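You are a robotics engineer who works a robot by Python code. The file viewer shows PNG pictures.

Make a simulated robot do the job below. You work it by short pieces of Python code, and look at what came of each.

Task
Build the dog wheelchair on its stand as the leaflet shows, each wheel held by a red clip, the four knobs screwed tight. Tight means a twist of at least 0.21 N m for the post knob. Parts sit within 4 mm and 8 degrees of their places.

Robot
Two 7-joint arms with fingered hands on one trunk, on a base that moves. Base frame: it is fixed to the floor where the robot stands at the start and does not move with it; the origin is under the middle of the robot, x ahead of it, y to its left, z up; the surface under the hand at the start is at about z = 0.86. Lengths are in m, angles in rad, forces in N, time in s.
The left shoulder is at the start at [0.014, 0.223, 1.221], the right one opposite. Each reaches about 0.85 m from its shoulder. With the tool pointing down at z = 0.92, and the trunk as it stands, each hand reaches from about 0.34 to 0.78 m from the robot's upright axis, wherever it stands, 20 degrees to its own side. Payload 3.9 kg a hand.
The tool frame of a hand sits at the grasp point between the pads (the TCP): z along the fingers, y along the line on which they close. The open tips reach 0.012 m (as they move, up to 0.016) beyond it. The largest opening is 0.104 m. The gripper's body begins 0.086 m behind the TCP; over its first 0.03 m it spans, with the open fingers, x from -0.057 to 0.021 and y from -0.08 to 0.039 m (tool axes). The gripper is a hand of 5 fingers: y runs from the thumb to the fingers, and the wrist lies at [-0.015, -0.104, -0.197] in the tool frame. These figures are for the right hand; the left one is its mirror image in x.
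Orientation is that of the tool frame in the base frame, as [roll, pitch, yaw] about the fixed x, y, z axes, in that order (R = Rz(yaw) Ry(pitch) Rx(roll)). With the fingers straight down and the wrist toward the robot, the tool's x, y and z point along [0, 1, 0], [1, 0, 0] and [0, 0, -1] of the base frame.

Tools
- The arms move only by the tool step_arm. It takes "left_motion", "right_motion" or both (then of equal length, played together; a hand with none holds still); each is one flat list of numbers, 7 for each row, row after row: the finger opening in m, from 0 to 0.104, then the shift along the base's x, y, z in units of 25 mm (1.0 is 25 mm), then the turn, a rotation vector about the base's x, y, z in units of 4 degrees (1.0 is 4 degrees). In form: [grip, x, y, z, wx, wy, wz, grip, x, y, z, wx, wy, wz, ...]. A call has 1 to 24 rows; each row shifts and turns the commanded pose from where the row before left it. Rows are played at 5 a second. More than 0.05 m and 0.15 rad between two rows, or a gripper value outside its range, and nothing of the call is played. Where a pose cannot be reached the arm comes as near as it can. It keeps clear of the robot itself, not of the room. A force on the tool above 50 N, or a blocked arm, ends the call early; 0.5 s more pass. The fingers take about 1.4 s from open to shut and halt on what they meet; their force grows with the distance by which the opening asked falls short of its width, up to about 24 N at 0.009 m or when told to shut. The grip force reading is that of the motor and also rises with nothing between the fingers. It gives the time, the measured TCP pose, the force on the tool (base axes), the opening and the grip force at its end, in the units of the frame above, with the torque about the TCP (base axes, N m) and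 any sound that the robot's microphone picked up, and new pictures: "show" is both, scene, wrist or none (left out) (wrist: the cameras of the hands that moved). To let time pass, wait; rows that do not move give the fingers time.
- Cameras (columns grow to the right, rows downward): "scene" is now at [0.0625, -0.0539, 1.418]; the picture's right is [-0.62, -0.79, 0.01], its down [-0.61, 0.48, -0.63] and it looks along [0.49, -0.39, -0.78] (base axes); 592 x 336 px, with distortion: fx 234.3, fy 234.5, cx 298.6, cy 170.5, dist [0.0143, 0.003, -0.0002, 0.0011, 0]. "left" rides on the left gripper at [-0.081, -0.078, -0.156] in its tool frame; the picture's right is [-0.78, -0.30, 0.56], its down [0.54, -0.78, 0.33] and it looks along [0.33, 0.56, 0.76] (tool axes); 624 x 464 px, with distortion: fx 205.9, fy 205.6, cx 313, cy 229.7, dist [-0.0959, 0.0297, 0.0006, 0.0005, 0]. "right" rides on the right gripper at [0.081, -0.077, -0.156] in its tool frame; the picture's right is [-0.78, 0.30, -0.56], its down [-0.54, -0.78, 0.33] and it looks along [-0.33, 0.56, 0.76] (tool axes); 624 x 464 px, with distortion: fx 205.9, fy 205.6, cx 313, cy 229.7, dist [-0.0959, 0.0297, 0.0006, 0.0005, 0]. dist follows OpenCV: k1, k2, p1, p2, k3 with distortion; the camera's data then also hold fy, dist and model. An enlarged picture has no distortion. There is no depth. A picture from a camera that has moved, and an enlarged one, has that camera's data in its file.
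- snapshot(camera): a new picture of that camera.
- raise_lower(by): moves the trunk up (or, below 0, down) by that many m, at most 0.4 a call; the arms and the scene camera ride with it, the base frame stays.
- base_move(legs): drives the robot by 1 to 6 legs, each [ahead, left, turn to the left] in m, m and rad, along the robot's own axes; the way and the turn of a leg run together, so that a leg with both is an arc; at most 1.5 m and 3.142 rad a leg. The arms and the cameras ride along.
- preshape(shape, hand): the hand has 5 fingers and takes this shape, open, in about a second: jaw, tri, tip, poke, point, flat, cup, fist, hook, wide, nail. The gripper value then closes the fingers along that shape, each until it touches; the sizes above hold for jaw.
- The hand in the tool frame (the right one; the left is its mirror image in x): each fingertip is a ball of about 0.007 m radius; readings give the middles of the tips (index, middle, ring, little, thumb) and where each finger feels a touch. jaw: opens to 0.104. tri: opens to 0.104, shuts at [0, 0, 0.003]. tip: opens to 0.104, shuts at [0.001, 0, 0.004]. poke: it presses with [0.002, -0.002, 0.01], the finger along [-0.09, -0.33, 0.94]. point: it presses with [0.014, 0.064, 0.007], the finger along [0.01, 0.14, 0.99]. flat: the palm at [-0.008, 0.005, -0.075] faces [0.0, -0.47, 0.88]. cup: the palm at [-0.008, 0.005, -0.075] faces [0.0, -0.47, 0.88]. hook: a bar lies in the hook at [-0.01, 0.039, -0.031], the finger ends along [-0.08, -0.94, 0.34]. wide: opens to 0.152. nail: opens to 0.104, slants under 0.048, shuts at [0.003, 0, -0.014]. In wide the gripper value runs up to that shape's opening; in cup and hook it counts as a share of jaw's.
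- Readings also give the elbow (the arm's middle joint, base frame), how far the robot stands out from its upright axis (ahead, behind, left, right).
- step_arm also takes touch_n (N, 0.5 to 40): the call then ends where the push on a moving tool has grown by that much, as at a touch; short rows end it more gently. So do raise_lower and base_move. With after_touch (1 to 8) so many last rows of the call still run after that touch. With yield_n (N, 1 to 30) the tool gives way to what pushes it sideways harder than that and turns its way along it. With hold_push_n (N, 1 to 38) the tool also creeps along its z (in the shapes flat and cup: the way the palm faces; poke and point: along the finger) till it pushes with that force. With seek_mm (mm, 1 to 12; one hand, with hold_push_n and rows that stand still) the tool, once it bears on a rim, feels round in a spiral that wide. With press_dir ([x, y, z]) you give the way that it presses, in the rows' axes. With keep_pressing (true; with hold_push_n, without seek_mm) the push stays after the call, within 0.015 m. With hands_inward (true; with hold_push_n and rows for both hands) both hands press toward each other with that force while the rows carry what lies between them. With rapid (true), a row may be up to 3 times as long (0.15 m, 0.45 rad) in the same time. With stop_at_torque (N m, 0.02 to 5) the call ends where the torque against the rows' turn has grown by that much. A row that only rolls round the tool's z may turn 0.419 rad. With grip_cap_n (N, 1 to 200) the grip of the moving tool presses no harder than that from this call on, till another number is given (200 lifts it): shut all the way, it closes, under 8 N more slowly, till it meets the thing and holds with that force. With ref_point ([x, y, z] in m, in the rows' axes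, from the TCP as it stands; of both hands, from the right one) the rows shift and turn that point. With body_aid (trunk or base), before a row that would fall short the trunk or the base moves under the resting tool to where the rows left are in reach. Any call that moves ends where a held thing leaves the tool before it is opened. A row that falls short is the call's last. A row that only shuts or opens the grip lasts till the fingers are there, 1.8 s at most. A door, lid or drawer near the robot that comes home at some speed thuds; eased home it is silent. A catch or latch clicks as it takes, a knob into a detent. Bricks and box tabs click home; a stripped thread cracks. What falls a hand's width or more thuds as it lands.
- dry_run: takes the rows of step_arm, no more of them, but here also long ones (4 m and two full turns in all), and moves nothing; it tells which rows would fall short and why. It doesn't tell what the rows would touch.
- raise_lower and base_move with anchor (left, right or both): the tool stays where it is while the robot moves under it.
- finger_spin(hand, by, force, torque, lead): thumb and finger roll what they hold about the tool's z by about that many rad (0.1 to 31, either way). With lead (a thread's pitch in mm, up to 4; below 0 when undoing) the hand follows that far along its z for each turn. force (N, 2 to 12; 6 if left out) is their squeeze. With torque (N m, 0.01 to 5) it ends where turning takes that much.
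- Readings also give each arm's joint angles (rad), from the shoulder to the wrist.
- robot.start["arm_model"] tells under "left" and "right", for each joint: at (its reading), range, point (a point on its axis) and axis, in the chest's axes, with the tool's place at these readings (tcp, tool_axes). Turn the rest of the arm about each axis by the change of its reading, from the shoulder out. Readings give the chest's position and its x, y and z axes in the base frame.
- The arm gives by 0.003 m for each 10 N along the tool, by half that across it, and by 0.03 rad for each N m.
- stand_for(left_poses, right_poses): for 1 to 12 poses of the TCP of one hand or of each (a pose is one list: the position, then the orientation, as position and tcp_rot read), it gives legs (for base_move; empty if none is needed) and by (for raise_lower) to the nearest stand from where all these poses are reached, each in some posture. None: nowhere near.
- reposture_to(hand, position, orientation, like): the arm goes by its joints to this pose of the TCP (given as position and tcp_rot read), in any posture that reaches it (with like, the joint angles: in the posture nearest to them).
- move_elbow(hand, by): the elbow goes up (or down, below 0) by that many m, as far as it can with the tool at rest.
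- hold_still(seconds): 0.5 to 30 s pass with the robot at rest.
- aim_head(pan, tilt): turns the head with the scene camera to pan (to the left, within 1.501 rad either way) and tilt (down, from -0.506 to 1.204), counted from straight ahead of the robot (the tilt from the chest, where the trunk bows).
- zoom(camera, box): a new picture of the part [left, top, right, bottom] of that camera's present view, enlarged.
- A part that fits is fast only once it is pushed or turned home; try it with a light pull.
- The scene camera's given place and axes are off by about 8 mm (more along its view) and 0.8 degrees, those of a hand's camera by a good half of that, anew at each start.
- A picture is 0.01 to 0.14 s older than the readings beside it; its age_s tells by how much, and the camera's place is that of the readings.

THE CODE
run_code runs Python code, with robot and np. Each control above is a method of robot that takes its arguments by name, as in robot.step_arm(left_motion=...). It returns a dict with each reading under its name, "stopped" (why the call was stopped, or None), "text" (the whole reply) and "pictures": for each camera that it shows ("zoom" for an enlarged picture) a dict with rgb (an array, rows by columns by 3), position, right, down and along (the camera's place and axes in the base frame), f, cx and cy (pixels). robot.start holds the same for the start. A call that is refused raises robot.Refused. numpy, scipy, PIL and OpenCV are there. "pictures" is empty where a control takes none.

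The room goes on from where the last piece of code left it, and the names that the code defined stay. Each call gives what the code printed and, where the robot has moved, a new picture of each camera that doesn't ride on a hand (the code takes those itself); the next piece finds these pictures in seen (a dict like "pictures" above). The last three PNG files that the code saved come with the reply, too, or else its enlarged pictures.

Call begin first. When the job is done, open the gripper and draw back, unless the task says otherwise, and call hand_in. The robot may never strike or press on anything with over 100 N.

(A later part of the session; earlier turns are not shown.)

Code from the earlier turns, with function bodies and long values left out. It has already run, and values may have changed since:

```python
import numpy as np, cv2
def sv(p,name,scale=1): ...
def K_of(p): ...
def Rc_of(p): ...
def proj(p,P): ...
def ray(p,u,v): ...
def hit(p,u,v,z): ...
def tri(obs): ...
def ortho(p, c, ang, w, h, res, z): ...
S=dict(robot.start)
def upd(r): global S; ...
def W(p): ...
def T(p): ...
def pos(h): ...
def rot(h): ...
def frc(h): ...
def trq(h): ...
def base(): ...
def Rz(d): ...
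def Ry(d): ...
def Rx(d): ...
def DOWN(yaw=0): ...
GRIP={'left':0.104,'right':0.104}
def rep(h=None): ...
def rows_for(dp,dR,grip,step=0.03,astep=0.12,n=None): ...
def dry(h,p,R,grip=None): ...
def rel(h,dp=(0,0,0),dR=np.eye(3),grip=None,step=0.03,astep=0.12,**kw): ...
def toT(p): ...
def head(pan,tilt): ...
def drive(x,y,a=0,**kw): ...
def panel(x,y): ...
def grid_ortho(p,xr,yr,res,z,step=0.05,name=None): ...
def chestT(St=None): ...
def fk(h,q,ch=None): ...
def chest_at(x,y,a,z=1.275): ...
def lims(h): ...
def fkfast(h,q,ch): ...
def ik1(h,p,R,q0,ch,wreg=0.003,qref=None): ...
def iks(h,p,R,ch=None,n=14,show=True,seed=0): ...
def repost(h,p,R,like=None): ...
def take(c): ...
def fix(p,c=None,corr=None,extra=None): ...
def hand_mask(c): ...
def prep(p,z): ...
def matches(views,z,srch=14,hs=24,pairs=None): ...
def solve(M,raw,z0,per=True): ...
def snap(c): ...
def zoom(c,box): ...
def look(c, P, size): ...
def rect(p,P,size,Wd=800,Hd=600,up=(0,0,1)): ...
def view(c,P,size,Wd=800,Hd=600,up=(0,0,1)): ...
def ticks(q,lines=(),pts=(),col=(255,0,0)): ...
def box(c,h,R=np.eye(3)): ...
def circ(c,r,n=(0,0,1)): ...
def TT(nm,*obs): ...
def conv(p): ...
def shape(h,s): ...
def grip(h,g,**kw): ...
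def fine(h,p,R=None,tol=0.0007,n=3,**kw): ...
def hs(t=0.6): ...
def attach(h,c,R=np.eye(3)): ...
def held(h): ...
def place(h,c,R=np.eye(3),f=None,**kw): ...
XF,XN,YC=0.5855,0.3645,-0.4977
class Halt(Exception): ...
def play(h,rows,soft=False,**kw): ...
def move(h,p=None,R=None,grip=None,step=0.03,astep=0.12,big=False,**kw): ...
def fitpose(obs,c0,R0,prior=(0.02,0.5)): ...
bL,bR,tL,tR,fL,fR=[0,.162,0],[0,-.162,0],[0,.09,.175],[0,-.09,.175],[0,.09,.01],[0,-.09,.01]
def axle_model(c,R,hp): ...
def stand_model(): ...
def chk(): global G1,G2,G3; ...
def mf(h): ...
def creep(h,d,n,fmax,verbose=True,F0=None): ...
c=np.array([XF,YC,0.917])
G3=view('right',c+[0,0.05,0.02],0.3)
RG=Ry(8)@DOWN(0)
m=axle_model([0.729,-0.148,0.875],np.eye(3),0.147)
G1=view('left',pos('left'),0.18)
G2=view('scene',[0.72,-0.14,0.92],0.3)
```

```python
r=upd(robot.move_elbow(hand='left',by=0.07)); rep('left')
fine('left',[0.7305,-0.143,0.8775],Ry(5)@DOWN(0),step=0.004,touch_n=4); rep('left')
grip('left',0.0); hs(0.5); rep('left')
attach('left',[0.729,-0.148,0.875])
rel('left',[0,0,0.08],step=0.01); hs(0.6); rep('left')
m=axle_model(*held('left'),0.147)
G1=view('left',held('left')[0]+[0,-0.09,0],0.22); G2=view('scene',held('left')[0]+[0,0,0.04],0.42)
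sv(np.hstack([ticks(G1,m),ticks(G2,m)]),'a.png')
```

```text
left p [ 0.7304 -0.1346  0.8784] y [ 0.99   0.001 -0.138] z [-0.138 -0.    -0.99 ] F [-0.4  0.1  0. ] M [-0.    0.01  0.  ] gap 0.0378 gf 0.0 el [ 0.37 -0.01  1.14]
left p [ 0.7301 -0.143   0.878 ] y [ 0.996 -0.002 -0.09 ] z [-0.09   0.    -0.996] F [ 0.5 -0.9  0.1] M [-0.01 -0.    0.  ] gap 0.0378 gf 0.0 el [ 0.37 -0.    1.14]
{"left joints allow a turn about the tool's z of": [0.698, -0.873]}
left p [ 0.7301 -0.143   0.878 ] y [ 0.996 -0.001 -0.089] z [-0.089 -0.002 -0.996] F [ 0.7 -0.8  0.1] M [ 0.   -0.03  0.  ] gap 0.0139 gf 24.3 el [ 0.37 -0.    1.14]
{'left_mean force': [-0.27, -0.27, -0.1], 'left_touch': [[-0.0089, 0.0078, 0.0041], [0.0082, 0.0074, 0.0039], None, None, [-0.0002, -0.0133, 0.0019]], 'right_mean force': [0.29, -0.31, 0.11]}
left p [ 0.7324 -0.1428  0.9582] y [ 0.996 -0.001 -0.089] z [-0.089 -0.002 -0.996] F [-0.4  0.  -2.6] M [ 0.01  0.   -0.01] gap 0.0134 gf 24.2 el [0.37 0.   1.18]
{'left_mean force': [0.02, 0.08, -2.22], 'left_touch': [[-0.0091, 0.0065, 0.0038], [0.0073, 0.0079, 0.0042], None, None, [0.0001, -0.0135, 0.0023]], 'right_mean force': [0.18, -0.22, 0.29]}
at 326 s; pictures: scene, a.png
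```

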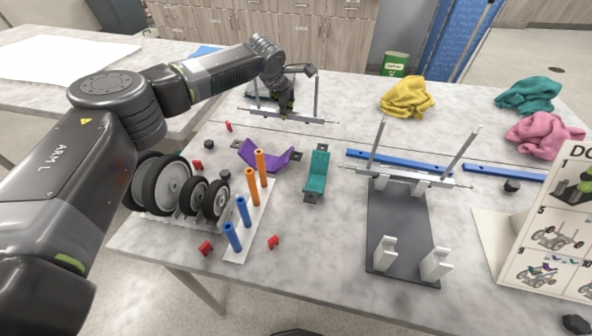

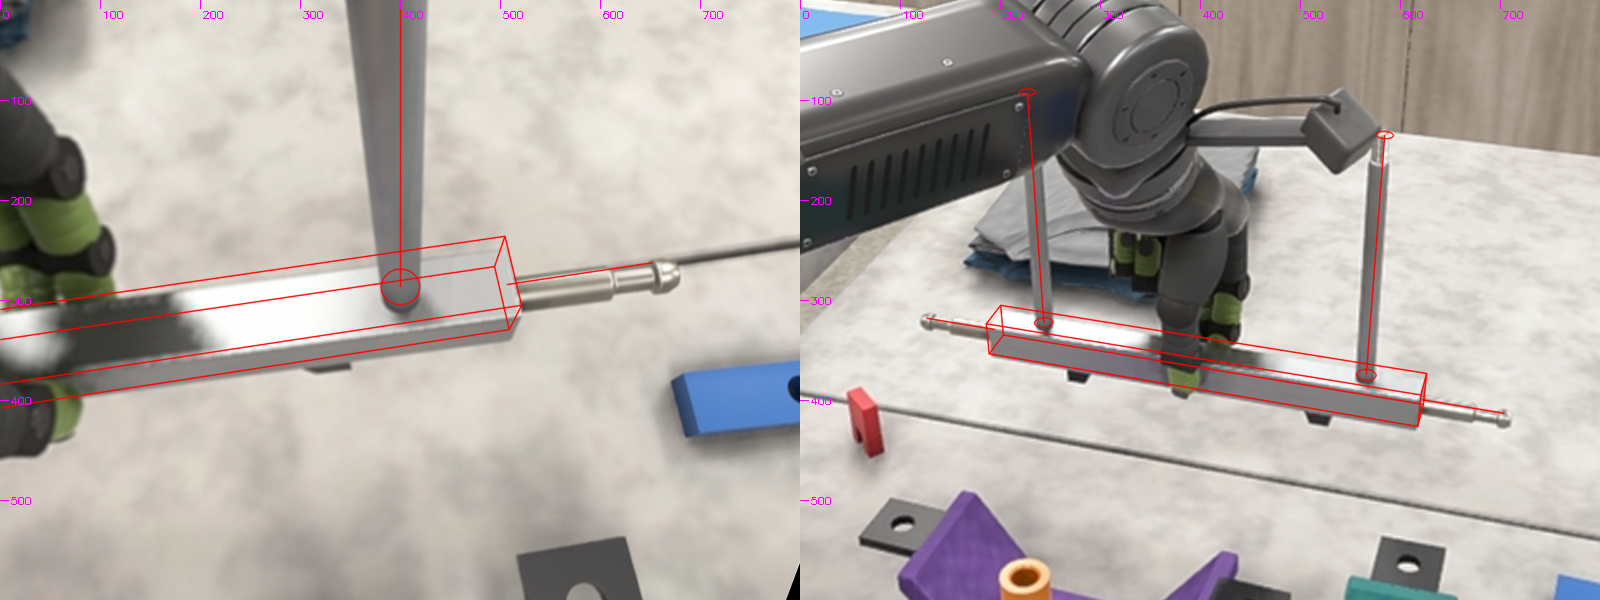

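```python
r=upd(robot.raise_lower(by=0.095)); rep()
place('left',[0.50,-0.17,1.10],step=0.02); rep('left')
move('right',[0.37,-0.72,1.22],DOWN(30))
r=drive(-0.10,-0.34,0); r=drive(-0.10,-0.62,0); rep()
place('left',[XN,YC,1.03],step=0.02); rep('left'); print(S['left_joint angles'])
move('right',[0.26,-0.80,1.08],DOWN(75),grip=0.104); rep('right'); print(S['right_joint angles'])
place('left',[XN,YC,0.99],step=0.02,f=fine); hs(0.6)
head(0.15,0.85)
HP=0.147
def chk2(h='left',o='right',sg=-1):
    global G1,G2,G3
    c,R=held(h); m=axle_model(c,R,HP)
    G1=view(o,c+[0,sg*0.04,0.04],0.34); G2=view('scene',c+[0,0,0.04],0.4); G3=view(h,c+[0,sg*0.1,-0.0],0.18)
    sv(np.hstack([ticks(G1,m),ticks(G2,m)]),'a.png');sv(ticks(G3,m),'b.png')
chk2()
```

```text
left p [ 0.7305 -0.1441  1.0518] y [ 0.996 -0.003 -0.084] z [-0.084  0.    -0.996] F [ 0.2 -0.  -3. ] M [-0.01  0.02  0.01] gap 0.013 gf 24.2 el [ 0.36 -0.03  1.21]
right p [ 0.4048 -0.6796  1.2134] y [ 1.    -0.001  0.007] z [ 0.007  0.006 -1.   ] F [ 0.1  0.6 -0.2] M [-0.01  0.03 -0.03] gap 0.0392 gf 0.0 el [ 0.11 -0.88  1.26]
{'left_touch': [[-0.0085, 0.0083, 0.004], [0.0069, 0.0072, 0.0039], None, None, [-0.0005, -0.0115, 0.003]]}
left p [ 0.5017 -0.1622  1.1043] y [ 0.996  0.003 -0.092] z [-0.092 -0.002 -0.996] F [-0.2 -0.3 -2.3] M [ 0.01  0.   -0.01] gap 0.0132 gf 24.2 el [0.29 0.09 1.16]
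{'left_touch': [[-0.0084, 0.0073, 0.0042], [0.0141, 0.0067, 0.0025], None, None, [0.0009, -0.0123, 0.0018]], "left joints allow a turn about the tool's z of": [3.665, -2.443]}
base [-0.097 -0.343  0.01 ] None
base [-0.105 -0.616 -0.011] None
left p [ 0.3569 -0.4522  1.1052] y [ 0.996 -0.013 -0.09 ] z [-0.09   0.003 -0.996] F [ 0.4 -0.6 -2.9] M [ 0.03 -0.02 -0.01] gap 0.0133 gf 23.9 el [ 0.15 -0.2   1.16]
right p [ 0.2172 -1.0061  1.2212] y [ 0.871  0.491 -0.002] z [ 0.    -0.003 -1.   ] F [-0.5 -0.3  1. ] M [0.03 0.01 0.  ] gap 0.0392 gf 0.1 el [-0.14 -1.16  1.32]
{'left_touch': [[-0.0083, 0.0075, 0.0043], [0.0106, 0.0065, 0.0025], None, None, [0.0009, -0.0116, 0.0017]]}
left p [ 0.3648 -0.4924  1.0351] y [ 0.996 -0.003 -0.089] z [-0.089 -0.006 -0.996] F [ 0.7  0.3 -3.4] M [ 0.01 -0.03  0.02] gap 0.0131 gf 23.4 el [ 0.15 -0.23  1.13]
{'left_touch': [[-0.0078, 0.0081, 0.0041], [0.0109, 0.0066, 0.0028], None, None, [0.0004, -0.0141, 0.0021]], "left joints allow a turn about the tool's z of": [3.665, -2.094]}
[0.974, 0.597, -0.939, 1.983, 0.693, -1.71, 1.014]
right p [ 0.2609 -0.8005  1.081 ] y [ 0.26   0.966 -0.001] z [ 0.002 -0.001 -1.   ] F [-0.1  0.6 -0.5] M [-0.01  0.01  0.01] gap 0.0979 gf 0.0 el [ 0.05 -1.12  1.18]
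{'left_touch': [[-0.007, 0.0072, 0.0036], [0.0095, 0.0061, 0.0037], None, None, [0.0009, -0.0129, 0.0027]], "right joints allow a turn about the tool's z of": [2.793, -2.967]}
[0.918, 1.033, -0.759, 2.112, 1.646, -1.323, -0.389]
at 349 s; pictures: scene, a.png, b.png
```

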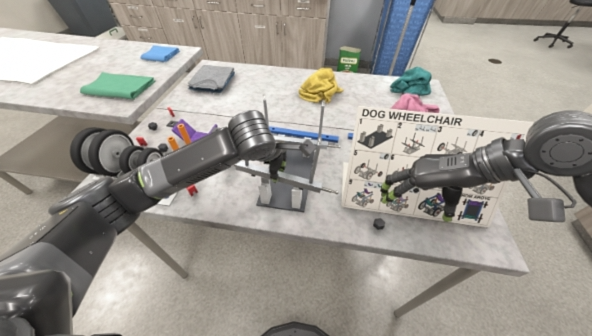

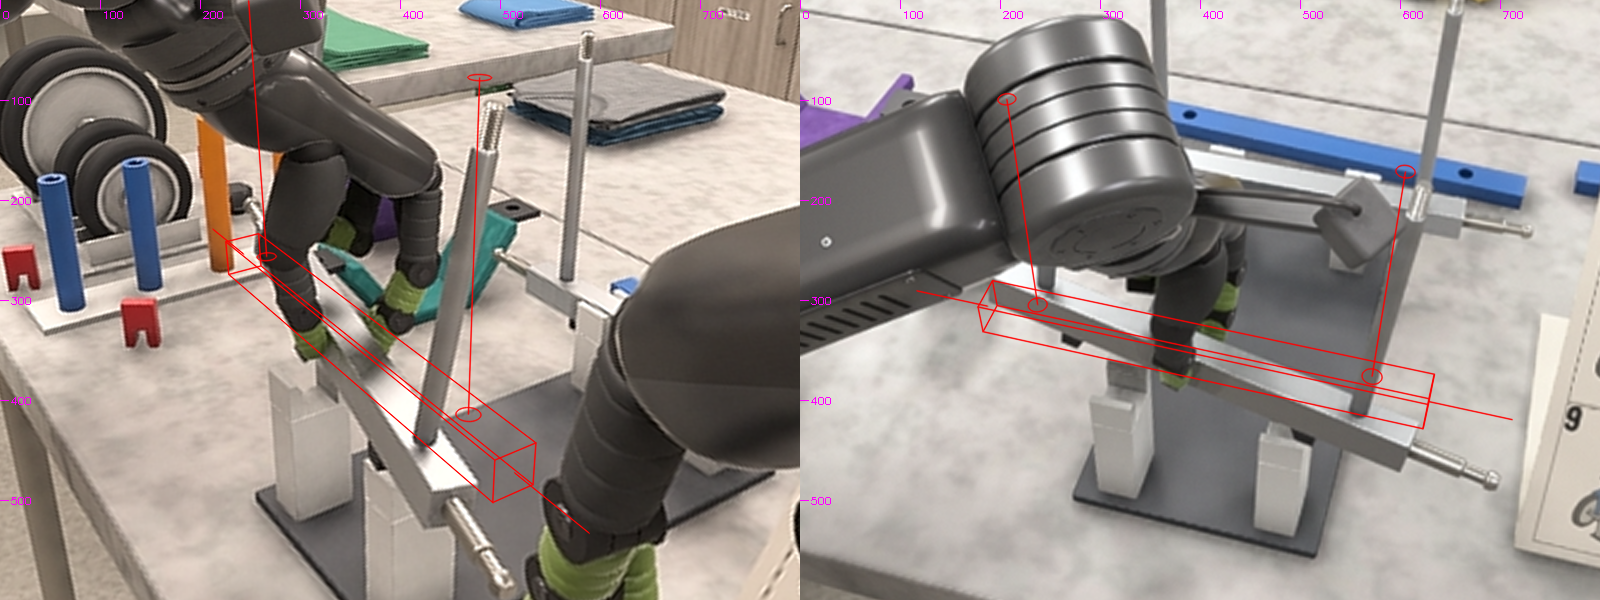

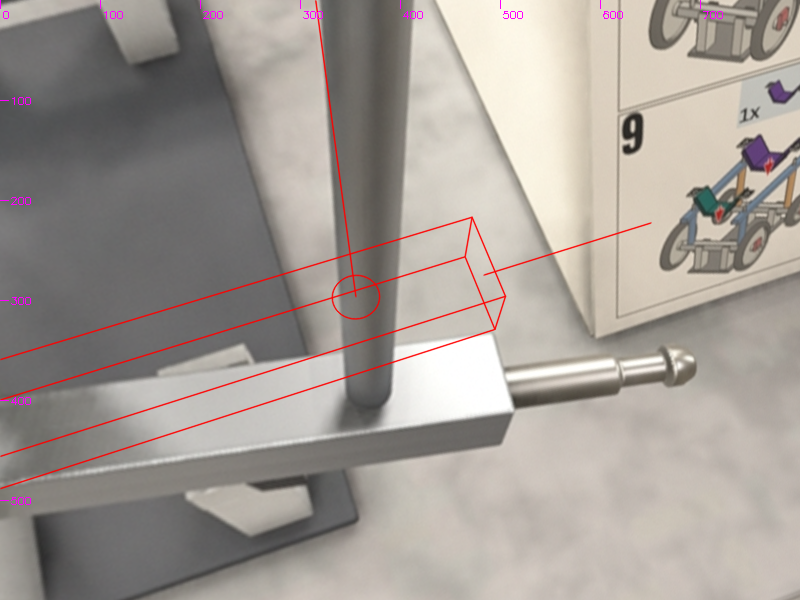

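```python
tL,tR=[0,.09,.149],[0,-.09,.149]
obs=[(G1,bR,(502,580)),(G1,tR,(495,106)),(G1,fR,(425,438)),(G1,bL,(251,203)),(G1,[-.0095,-.12,.01],(430,494)),(G1,[.0095,-.12,.01],(476,481)),
     (G2,bR,(691,480)),(G2,tR,(619,191)),(G2,fR,(560,410)),(G2,fL,(246,287)),
     (G3,bR,(679,366)),(G3,fR,(369,392)),(G3,[.0095,-.12,.01],(492,334)),(G3,[-.0095,-.12,.01],(513,409)),(G3,[-.0095,-.12,-.01],(502,443))]
c,R=fitpose(obs,*held('left')); attach('left',c,R)
place('left',[XN,YC,0.975],step=0.005,astep=0.03); hs(1); rep('left'); HP=0.149; chk2()
```

```text
fit c [ 0.3614 -0.4934  0.991 ] euler [ 3.55  7.67 -9.78] res mm [1.9 1.9 0.4 2.3 2.7 1.7 1.3 1.8 1.8 3.  1.2 0.4 1.1 1.3 1.1]
left p [ 0.3687 -0.494   0.9781] y [0.985 0.171 0.029] z [ 0.043 -0.079 -0.996] F [-0.2  0.2 -2.7] M [0.02 0.02 0.02] gap 0.0122 gf 23.4 el [ 0.12 -0.22  1.09]
{'left_mean force': [-0.3, 0.22, -2.22], 'left_touch': [[-0.0089, 0.0073, 0.0029], [0.0093, 0.0082, 0.0025], None, None, [0.0014, -0.012, 0.0035]], 'right_mean force': [-0.02, -0.14, -0.17]}
at 355 s; pictures: scene, a.png, b.png
```

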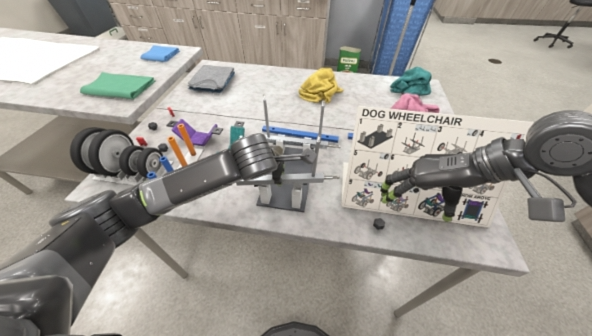

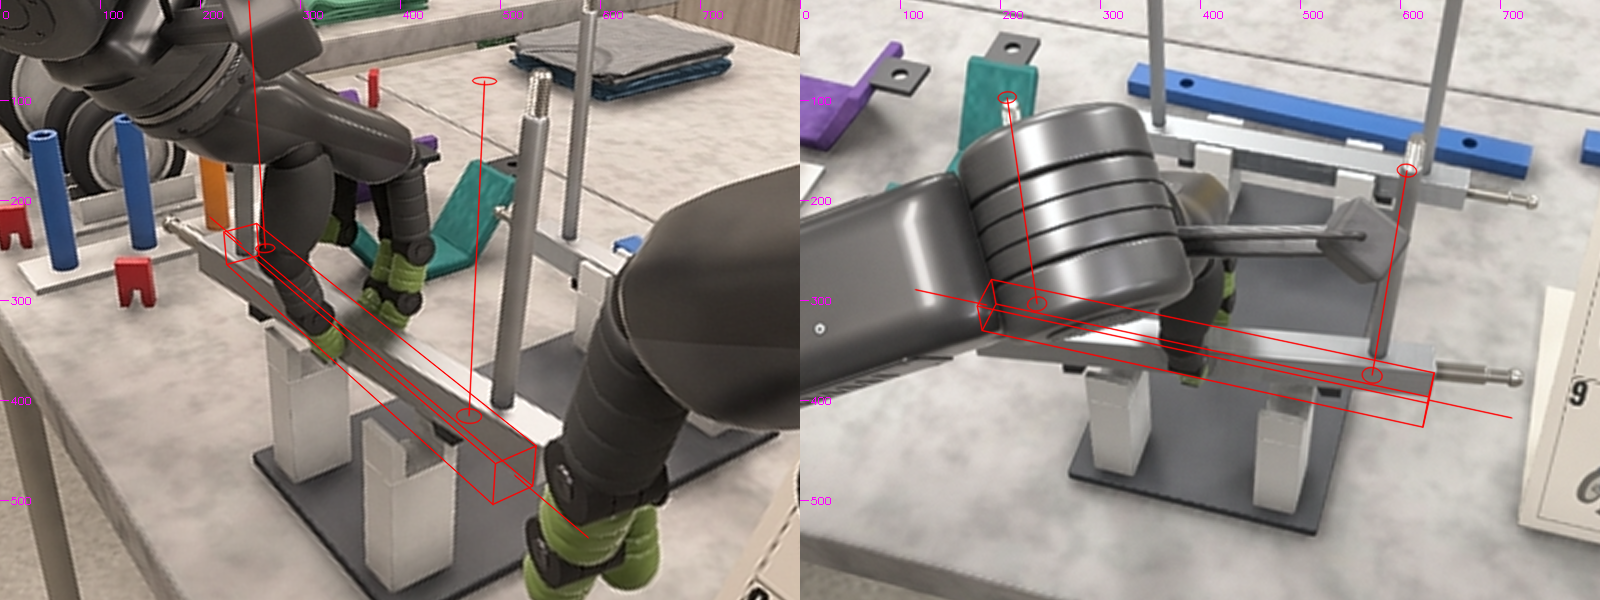

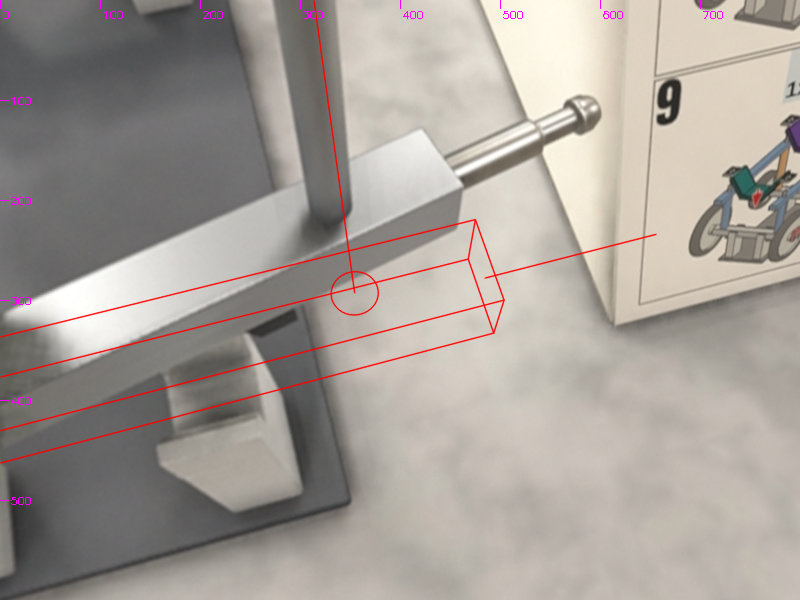

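```python
ims=[]
for g in [0.0,0.007,0.007,0.007]:
    if g!=GRIP['left']: grip('left',g)
    hs(1); c,R=held('left'); print(S['left_finger_gap'],S['left_grasp_force'],S['left_touch'])
    ims.append(ticks(view('left',c+[0,-0.1,0],0.22,450,400),axle_model(c,R,HP)))
sv(np.hstack(ims),'a.png')
```

```text
0.0122 24.0 [[-0.0071, 0.0077, 0.0028], [0.0057, 0.008, 0.0024], None, None, [0.001, -0.0125, 0.003]]
0.0144 19.6 [[-0.008, 0.0067, 0.0034], [0.0097, 0.0075, 0.0024], None, None, [-0.0004, -0.0131, 0.0036]]
0.0144 18.7 [[-0.0084, 0.0072, 0.0032], [0.0091, 0.0065, 0.0032], None, None, [0.0001, -0.0128, 0.0032]]
0.0125 17.2 [[-0.0091, 0.0068, 0.0043], [0.009, 0.0078, 0.0024], None, None, [-0.0004, -0.0128, 0.0031]]
at 363 s; pictures: scene, a.png
```

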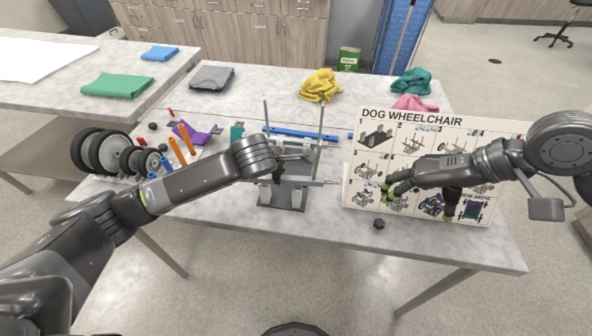

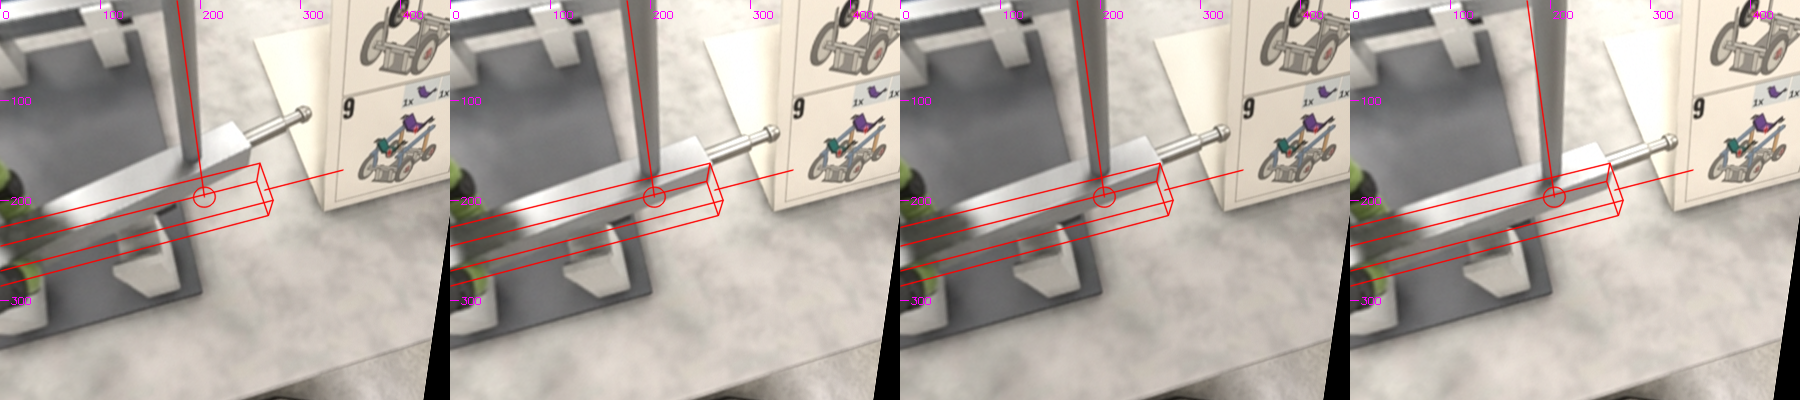

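```python
chk2()
```

```text
at 367 s; pictures: a.png, b.png
```

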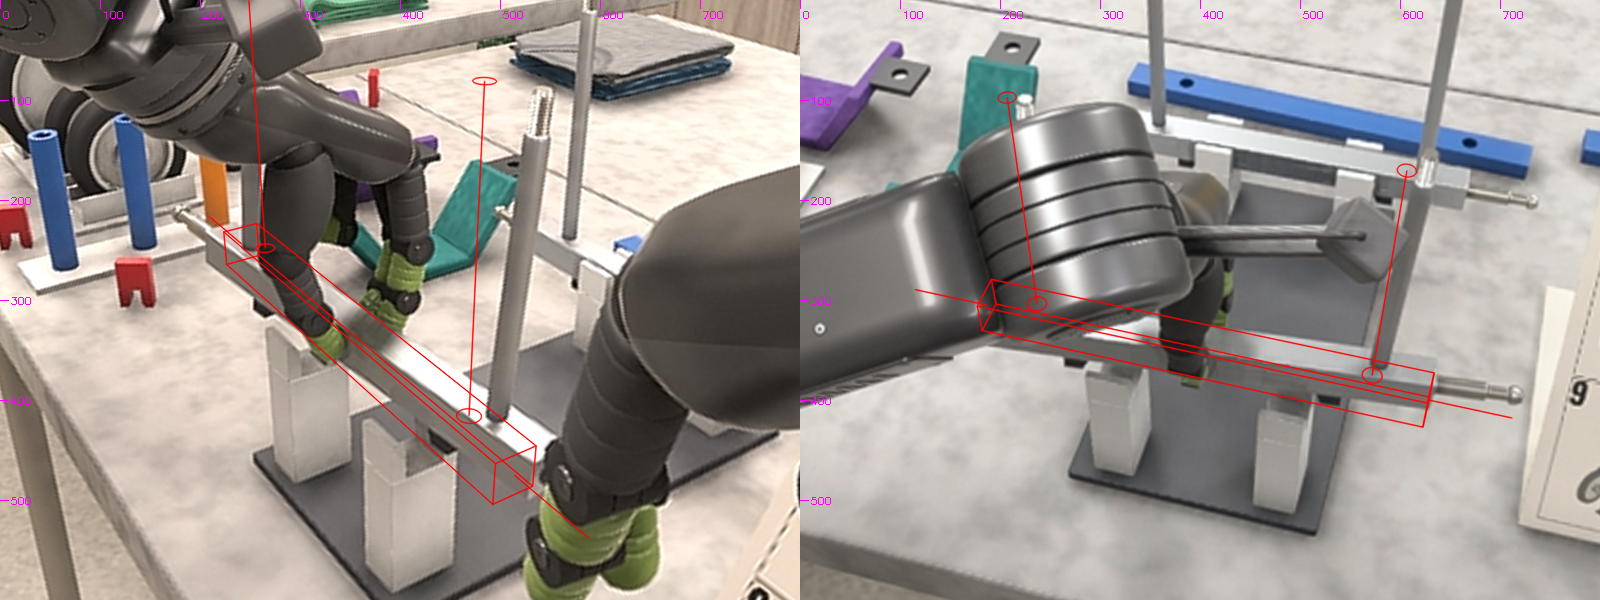

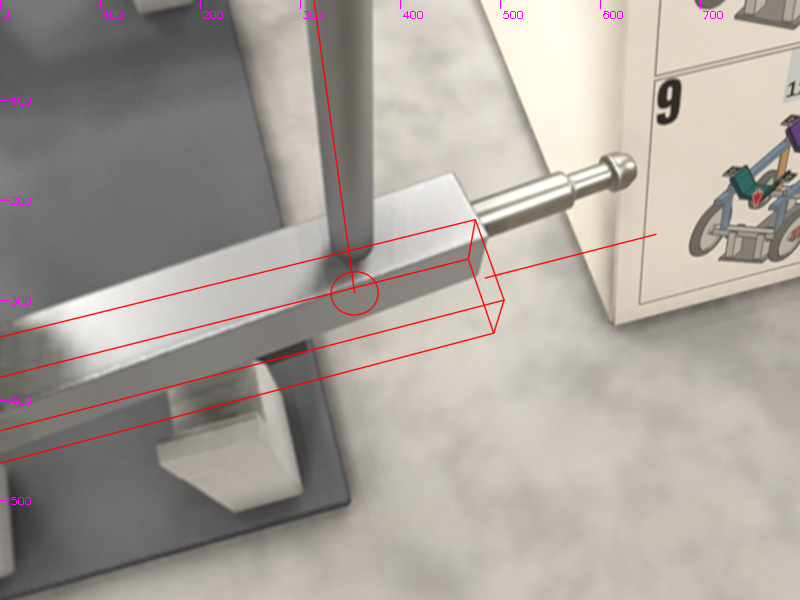

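```python
obs=[(G1,tR,(542,90)),(G1,fR,(497,415)),(G1,bL,(183,213)),
     (G2,bR,(714,395)),(G2,tR,(629,156)),(G2,fR,(581,363)),(G2,tL,(225,99)),
     (G3,bR,(619,171)),(G3,fR,(350,243)),(G3,[.0095,-.12,.01],(453,173)),(G3,[-.0095,-.12,.01],(488,236)),(G3,[-.0095,-.12,-.01],(479,274))]
c,R=fitpose(obs,*held('left')); attach('left',c,R)
place('left',[XN,YC,0.972],step=0.002,astep=0.008); hs(1); rep('left'); chk2()
```

```text
fit c [ 0.3671 -0.5     0.9733] euler [2.88 1.88 7.17] res mm [0.7 0.6 0.2 0.8 1.2 1.2 0.6 0.8 0.4 0.6 0.3 0.7]
left p [ 0.3667 -0.4913  0.9761] y [0.997 0.054 0.061] z [ 0.068 -0.129 -0.989] F [ 0.1 -0.5 -3.6] M [-0.02  0.03 -0.01] gap 0.0139 gf 18.4 el [ 0.1  -0.2   1.09]
{'left_mean force': [-0.14, -0.07, -2.48], 'left_touch': [[-0.0087, 0.0081, 0.0028], [0.0078, 0.0077, 0.0034], None, None, [0.0003, -0.0121, 0.0034]], 'right_mean force': [0.16, -0.13, 0.15]}
at 375 s; pictures: scene, a.png, b.png
```

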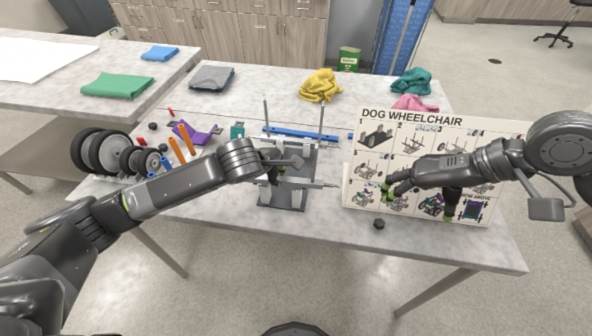

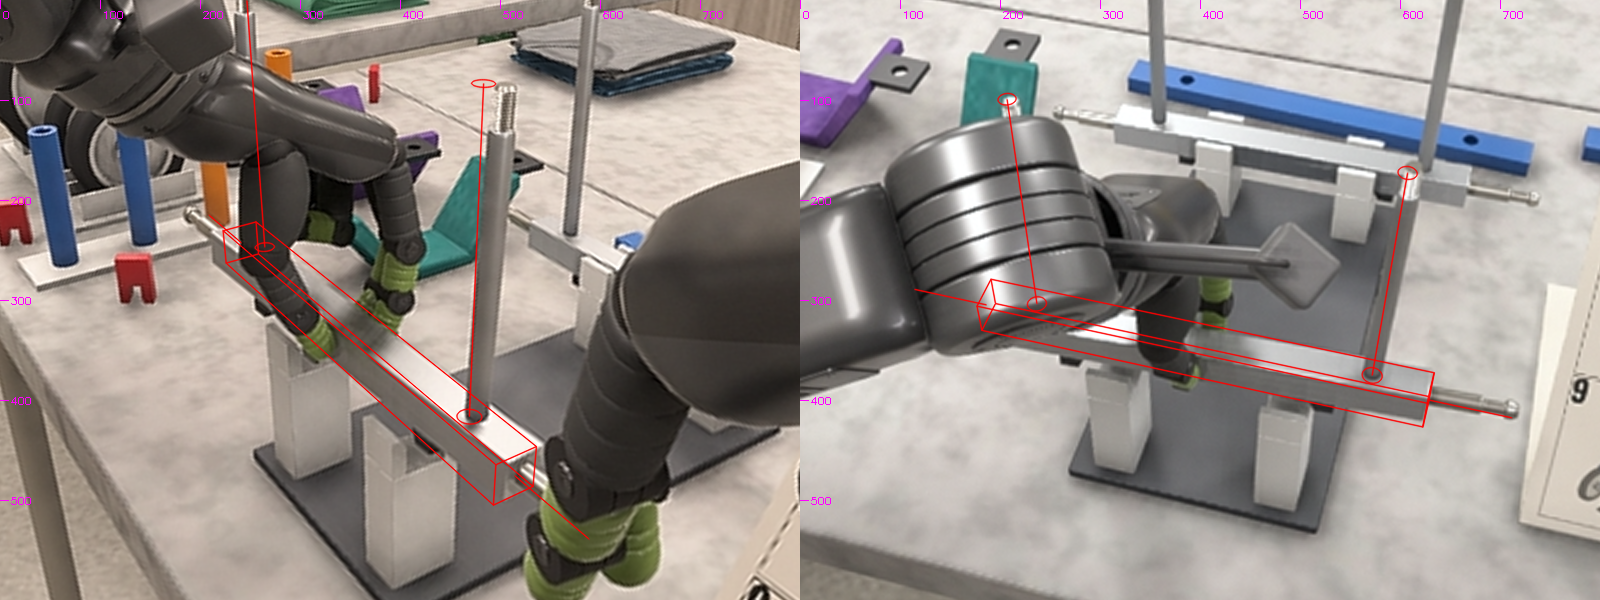

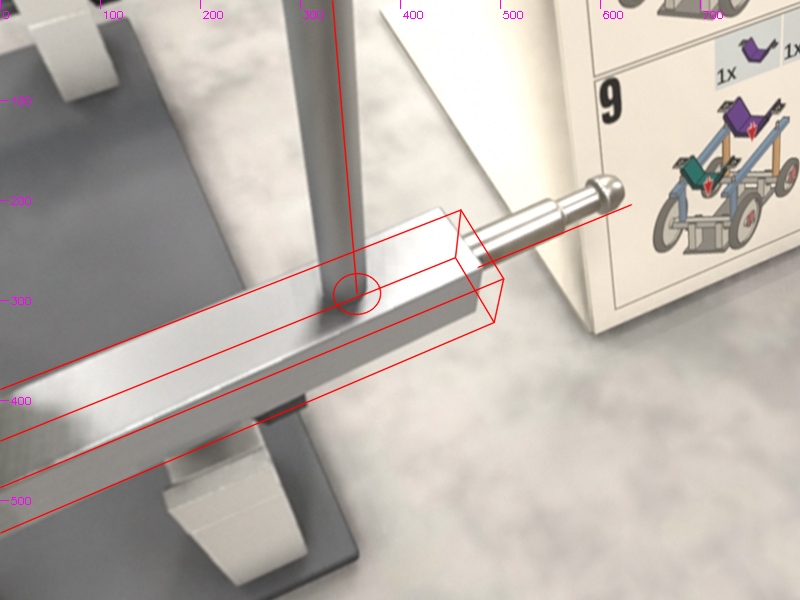

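```python
rel('left',[0,-0.0015,-0.004],Rz(-1.2),step=0.001)
rel('left',[0,0,-0.02],step=0.002,touch_n=6); rep('left')
creep('left',[0,0,-0.002],8,4); print(held('left')[0]); chk2()
```

```text
stopped: stopped in row 6 (left hand): the force on the tool changed by as much as was asked; the commanded pose now lies on the row's line, as far along as the tool got
left p [ 0.3655 -0.4918  0.9672] y [0.998 0.023 0.066] z [ 0.069 -0.137 -0.988] F [-0.1 -0.4 -1.3] M [ 0.04  0.01 -0.06] gap 0.0136 gf 18.2 el [ 0.1  -0.2   1.09]
STOPPED: stopped in row 6 (left hand): the force on the tool changed by as much as was asked; the commanded pose now lies on the row's line, as far along as the tool got
{'left_touch': [[-0.0103, 0.0082, 0.0042], [0.0089, 0.0079, 0.0026], None, None, [0.0001, -0.0119, 0.003]], "left joints allow a turn about the tool's z of": [3.84, -1.92], 'stopped in row 6 (left hand)': "the force on the tool changed by as much as was asked; the commanded pose now lies on the row's line, as far along as the tool got"}
[ 0.3657 -0.4921  0.9668] [0.2 0.5 2.6] [0.06 0.08 0.01] 
[ 0.3657 -0.4925  0.966 ] [-0.1  1.6  6.1] [ 0.04  0.09 -0.01] 
[ 0.36341852 -0.49839201  0.96155079]
at 383 s; pictures: scene, a.png, b.png
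```

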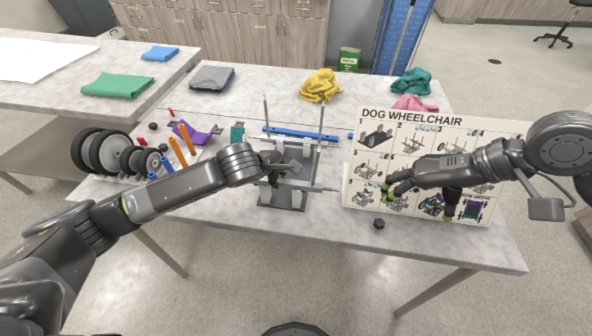

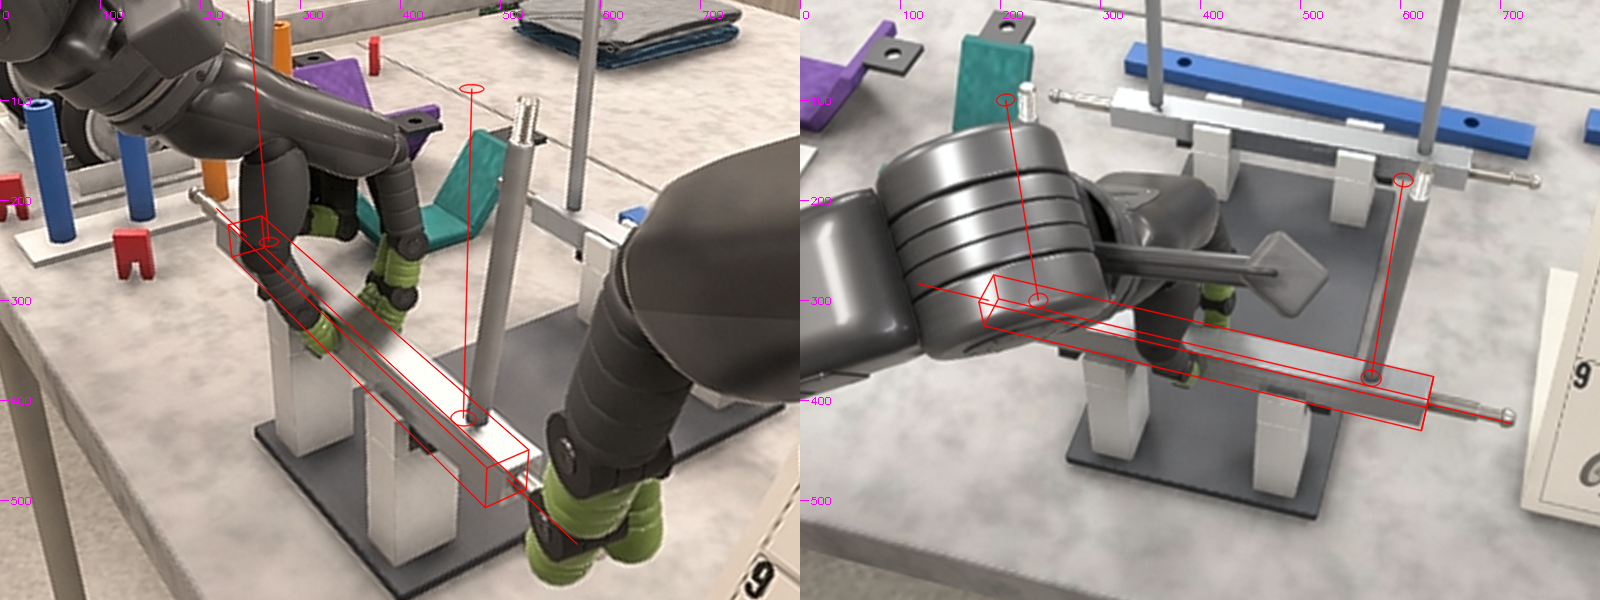

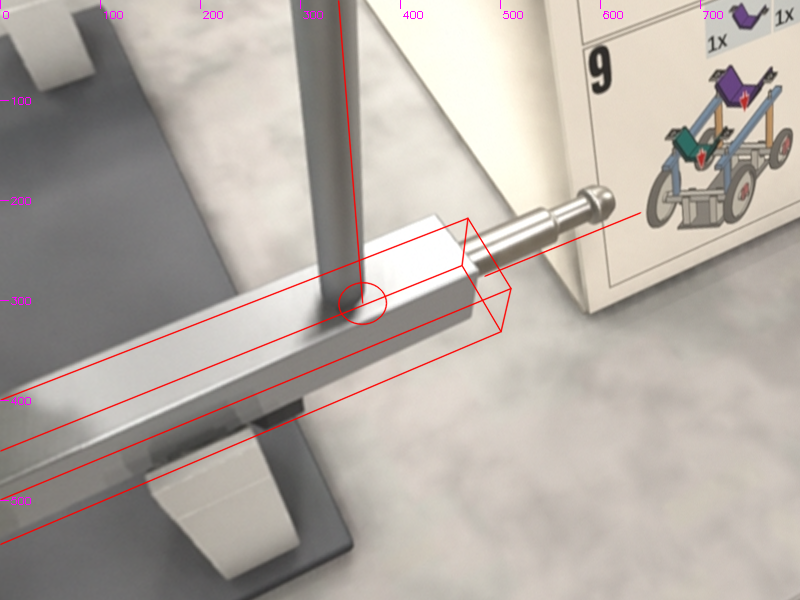

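```python
obs=[(G1,tR,(527,100)),(G1,fR,(477,421)),(G1,bL,(198,196)),
     (G2,bR,(708,417)),(G2,tR,(624,168)),(G2,fR,(573,375)),(G2,tL,(229,88)),
     (G3,bR,(595,203)),(G3,fR,(342,291)),(G3,[.0095,-.12,.01],(436,215)),(G3,[-.0095,-.12,.01],(477,274)),(G3,[-.0095,-.12,-.01],(471,316))]
c,R=fitpose(obs,*held('left')); attach('left',c,R)
sv(np.hstack([ticks(view('right',[XN,YC-0.048,0.955],0.08),stand_model()),ticks(view('left',[XN,YC-0.048,0.955],0.08),stand_model())]),'a.png')
```

```text
fit c [ 0.3648 -0.4971  0.9608] euler [3.49 3.3  2.67] res mm [1.7 0.7 0.1 1.4 0.8 1.7 1.5 0.6 0.5 0.8 1.4 0.7]
at 386 s; pictures: a.png
```

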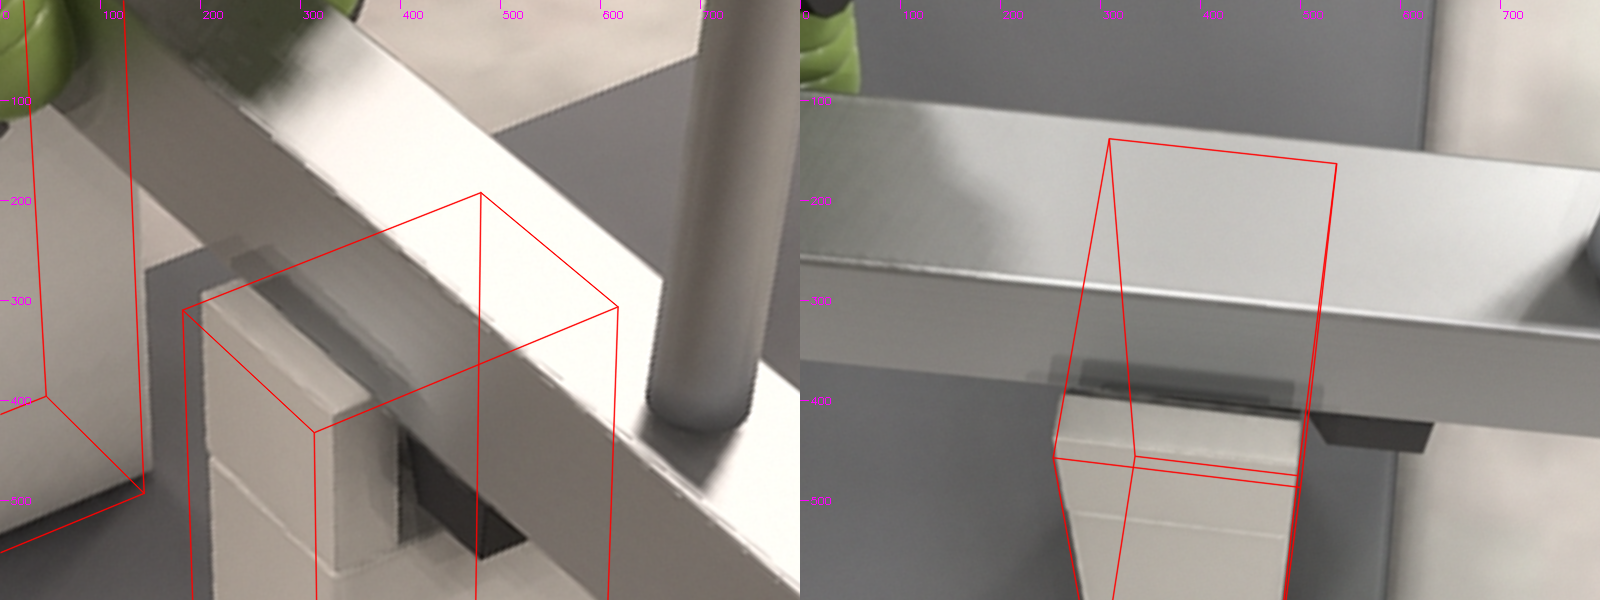

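```python
rel('left',[0,0,0.004],step=0.002)
rel('left',[0.0015,0,0],Rx(-2)@Ry(-2)@Rz(-2),step=0.001,astep=0.01); rep('left')
creep('left',[0,0,-0.002],14,4); print(held('left')[0]); chk2()
```

```text
left p [ 0.3664 -0.4937  0.966 ] y [ 0.995 -0.003  0.095] z [ 0.093 -0.169 -0.981] F [-0.4  1.4 -2.1] M [-0.   -0.02 -0.03] gap 0.0136 gf 18.7 el [ 0.09 -0.19  1.09]
{'left_touch': [[-0.0087, 0.0078, 0.0038], [0.0093, 0.0068, 0.0038], None, None, [-0.0003, -0.0119, 0.0026]], "left joints allow a turn about the tool's z of": [3.84, -0.873]}
[ 0.3674 -0.4933  0.9632] [-0.  -0.  -1.9] [-0.02 -0.02 -0.05] 
[ 0.3675 -0.4928  0.9627] [ 0.6 -0.7 -0.9] [ 0.02  0.02 -0.05] 
[ 0.3686 -0.4931  0.9588] [ 0.2 -0.  -2.5] [ 0.01 -0.02 -0.03] 
[ 0.369  -0.4913  0.958 ] [ 0.3 -0.3 -2. ] [ 0.02 -0.   -0.02] 
[ 0.3672 -0.4932  0.9563] [ 1.7 -0.6 -2.2] [ 0.02  0.02 -0.07] 
[ 0.3675 -0.4921  0.9548] [ 3.1 -0.1 -1.2] [ 0.05  0.01 -0.04] 
[ 0.3681 -0.4918  0.9538] [ 3.7 -0.2 -1.4] [-0.01  0.04  0.01] 
[ 0.3665 -0.4926  0.9517] [ 3.5  0.3 -1.4] [0.03 0.04 0.  ] 
[ 0.3665 -0.4925  0.9491] [ 3.4  0.5 -0.8] [-0.03  0.03  0.04] 
[ 0.3667 -0.4923  0.948 ] [1.3 1.  2.6] [-0.02  0.08 -0.06] 
[ 0.3678 -0.4903  0.9482] [2.  2.6 5.3] [-0.02  0.05  0.01] 
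[ 0.36685074 -0.49507365  0.94310255]
at 403 s; pictures: scene, a.png, b.png
```

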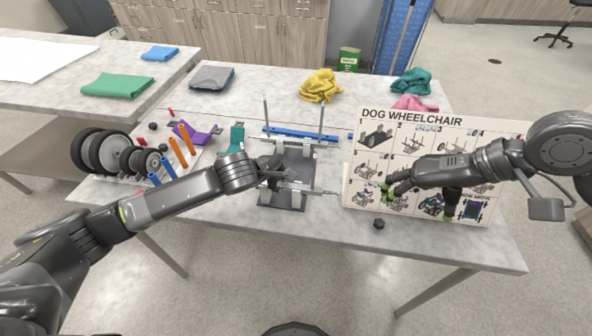

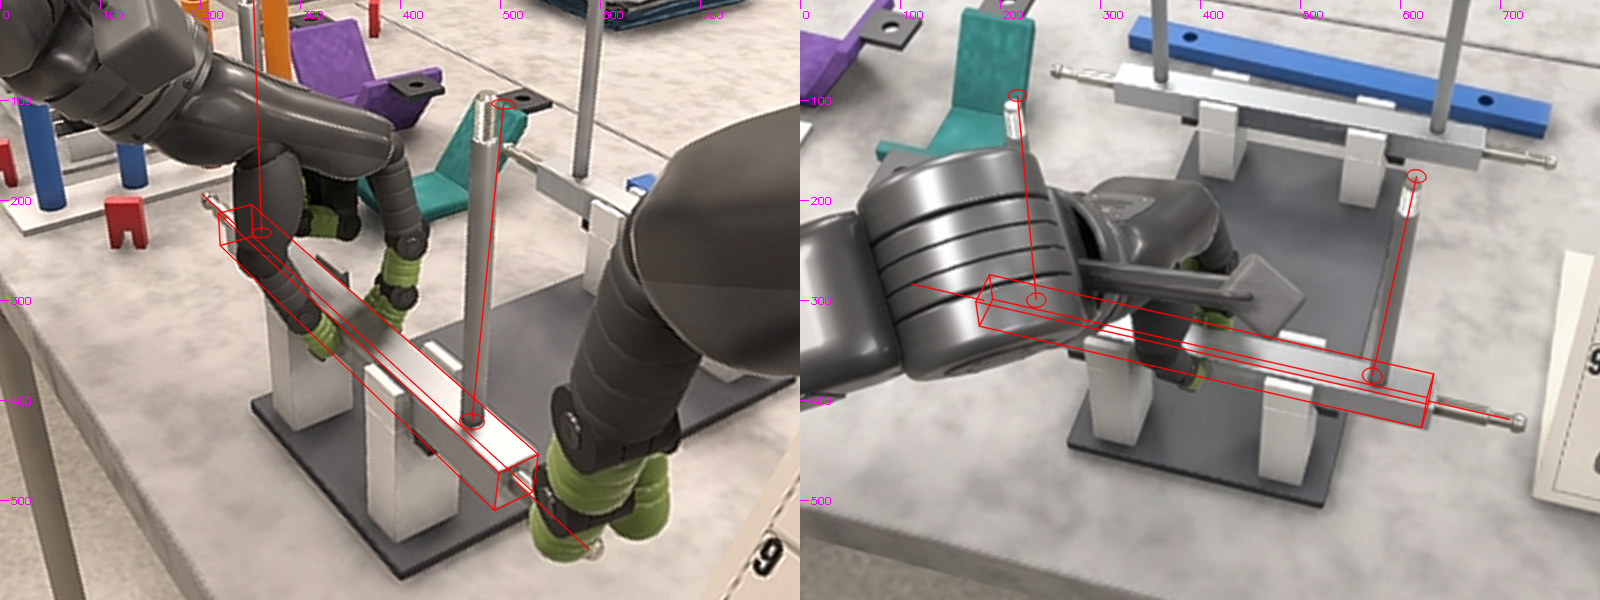

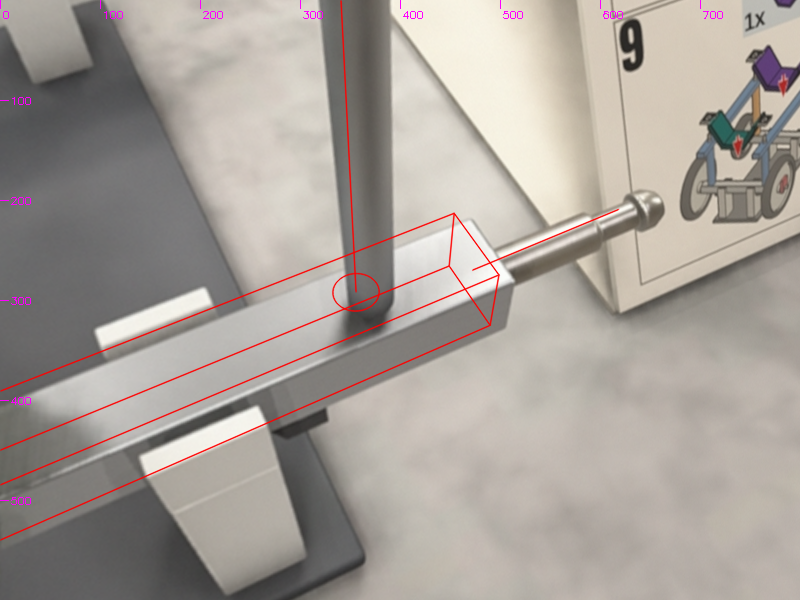

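```python
grip('left',0.04); hs(0.5); rep('left')
rel('left',[0,-0.008,0.04],step=0.01); rep('left')
rel('left',[0,0,0.03],Rx(8),step=0.015)
move('left',[0.36,-0.49,1.14],DOWN(0),step=0.02)
move('left',[0.36,-0.25,1.16],DOWN(-20),step=0.03); rep('left')
m=axle_model([XN,YC,0.942],np.eye(3),0.149)+axle_model([XF,YC,0.916],np.eye(3),0.175)+stand_model()
G1=view('right',[XN,YC,0.99],0.4); G2=view('scene',[0.45,YC,0.98],0.45); G3=view('left',[0.47,YC,0.98],0.5)
sv(np.hstack([ticks(G1,m),ticks(G2,m)]),'a.png');sv(ticks(G3,m),'b.png')
```

```text
left p [ 0.3671 -0.4928  0.9507] y [ 0.995 -0.     0.095] z [ 0.094 -0.171 -0.981] F [-0.2  0.2  0.7] M [0.   0.   0.01] gap 0.0397 gf 0.0 el [ 0.08 -0.19  1.08]
{'left_mean force': [0.01, -0.05, 0.6], 'right_mean force': [-0.12, -0.17, 0.29]}
left p [ 0.3674 -0.503   0.9842] y [ 0.995 -0.     0.095] z [ 0.094 -0.171 -0.981] F [ 0.   1.1 -0.3] M [-0.02  0.03 -0.02] gap 0.0397 gf 0.1 el [ 0.1  -0.2   1.09]
{"left joints allow a turn about the tool's z of": [4.014, -1.92]}
left p [ 0.3588 -0.2511  1.1587] y [ 0.94  -0.342  0.002] z [ 0.002  0.001 -1.   ] F [-0.6  0.3 -0.3] M [-0.01  0.02 -0.01] gap 0.0397 gf 0.2 el [ 0.01 -0.09  1.24]
{"left joints allow a turn about the tool's z of": [2.793, -2.967]}
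at 417 s; pictures: scene, a.png, b.png
```

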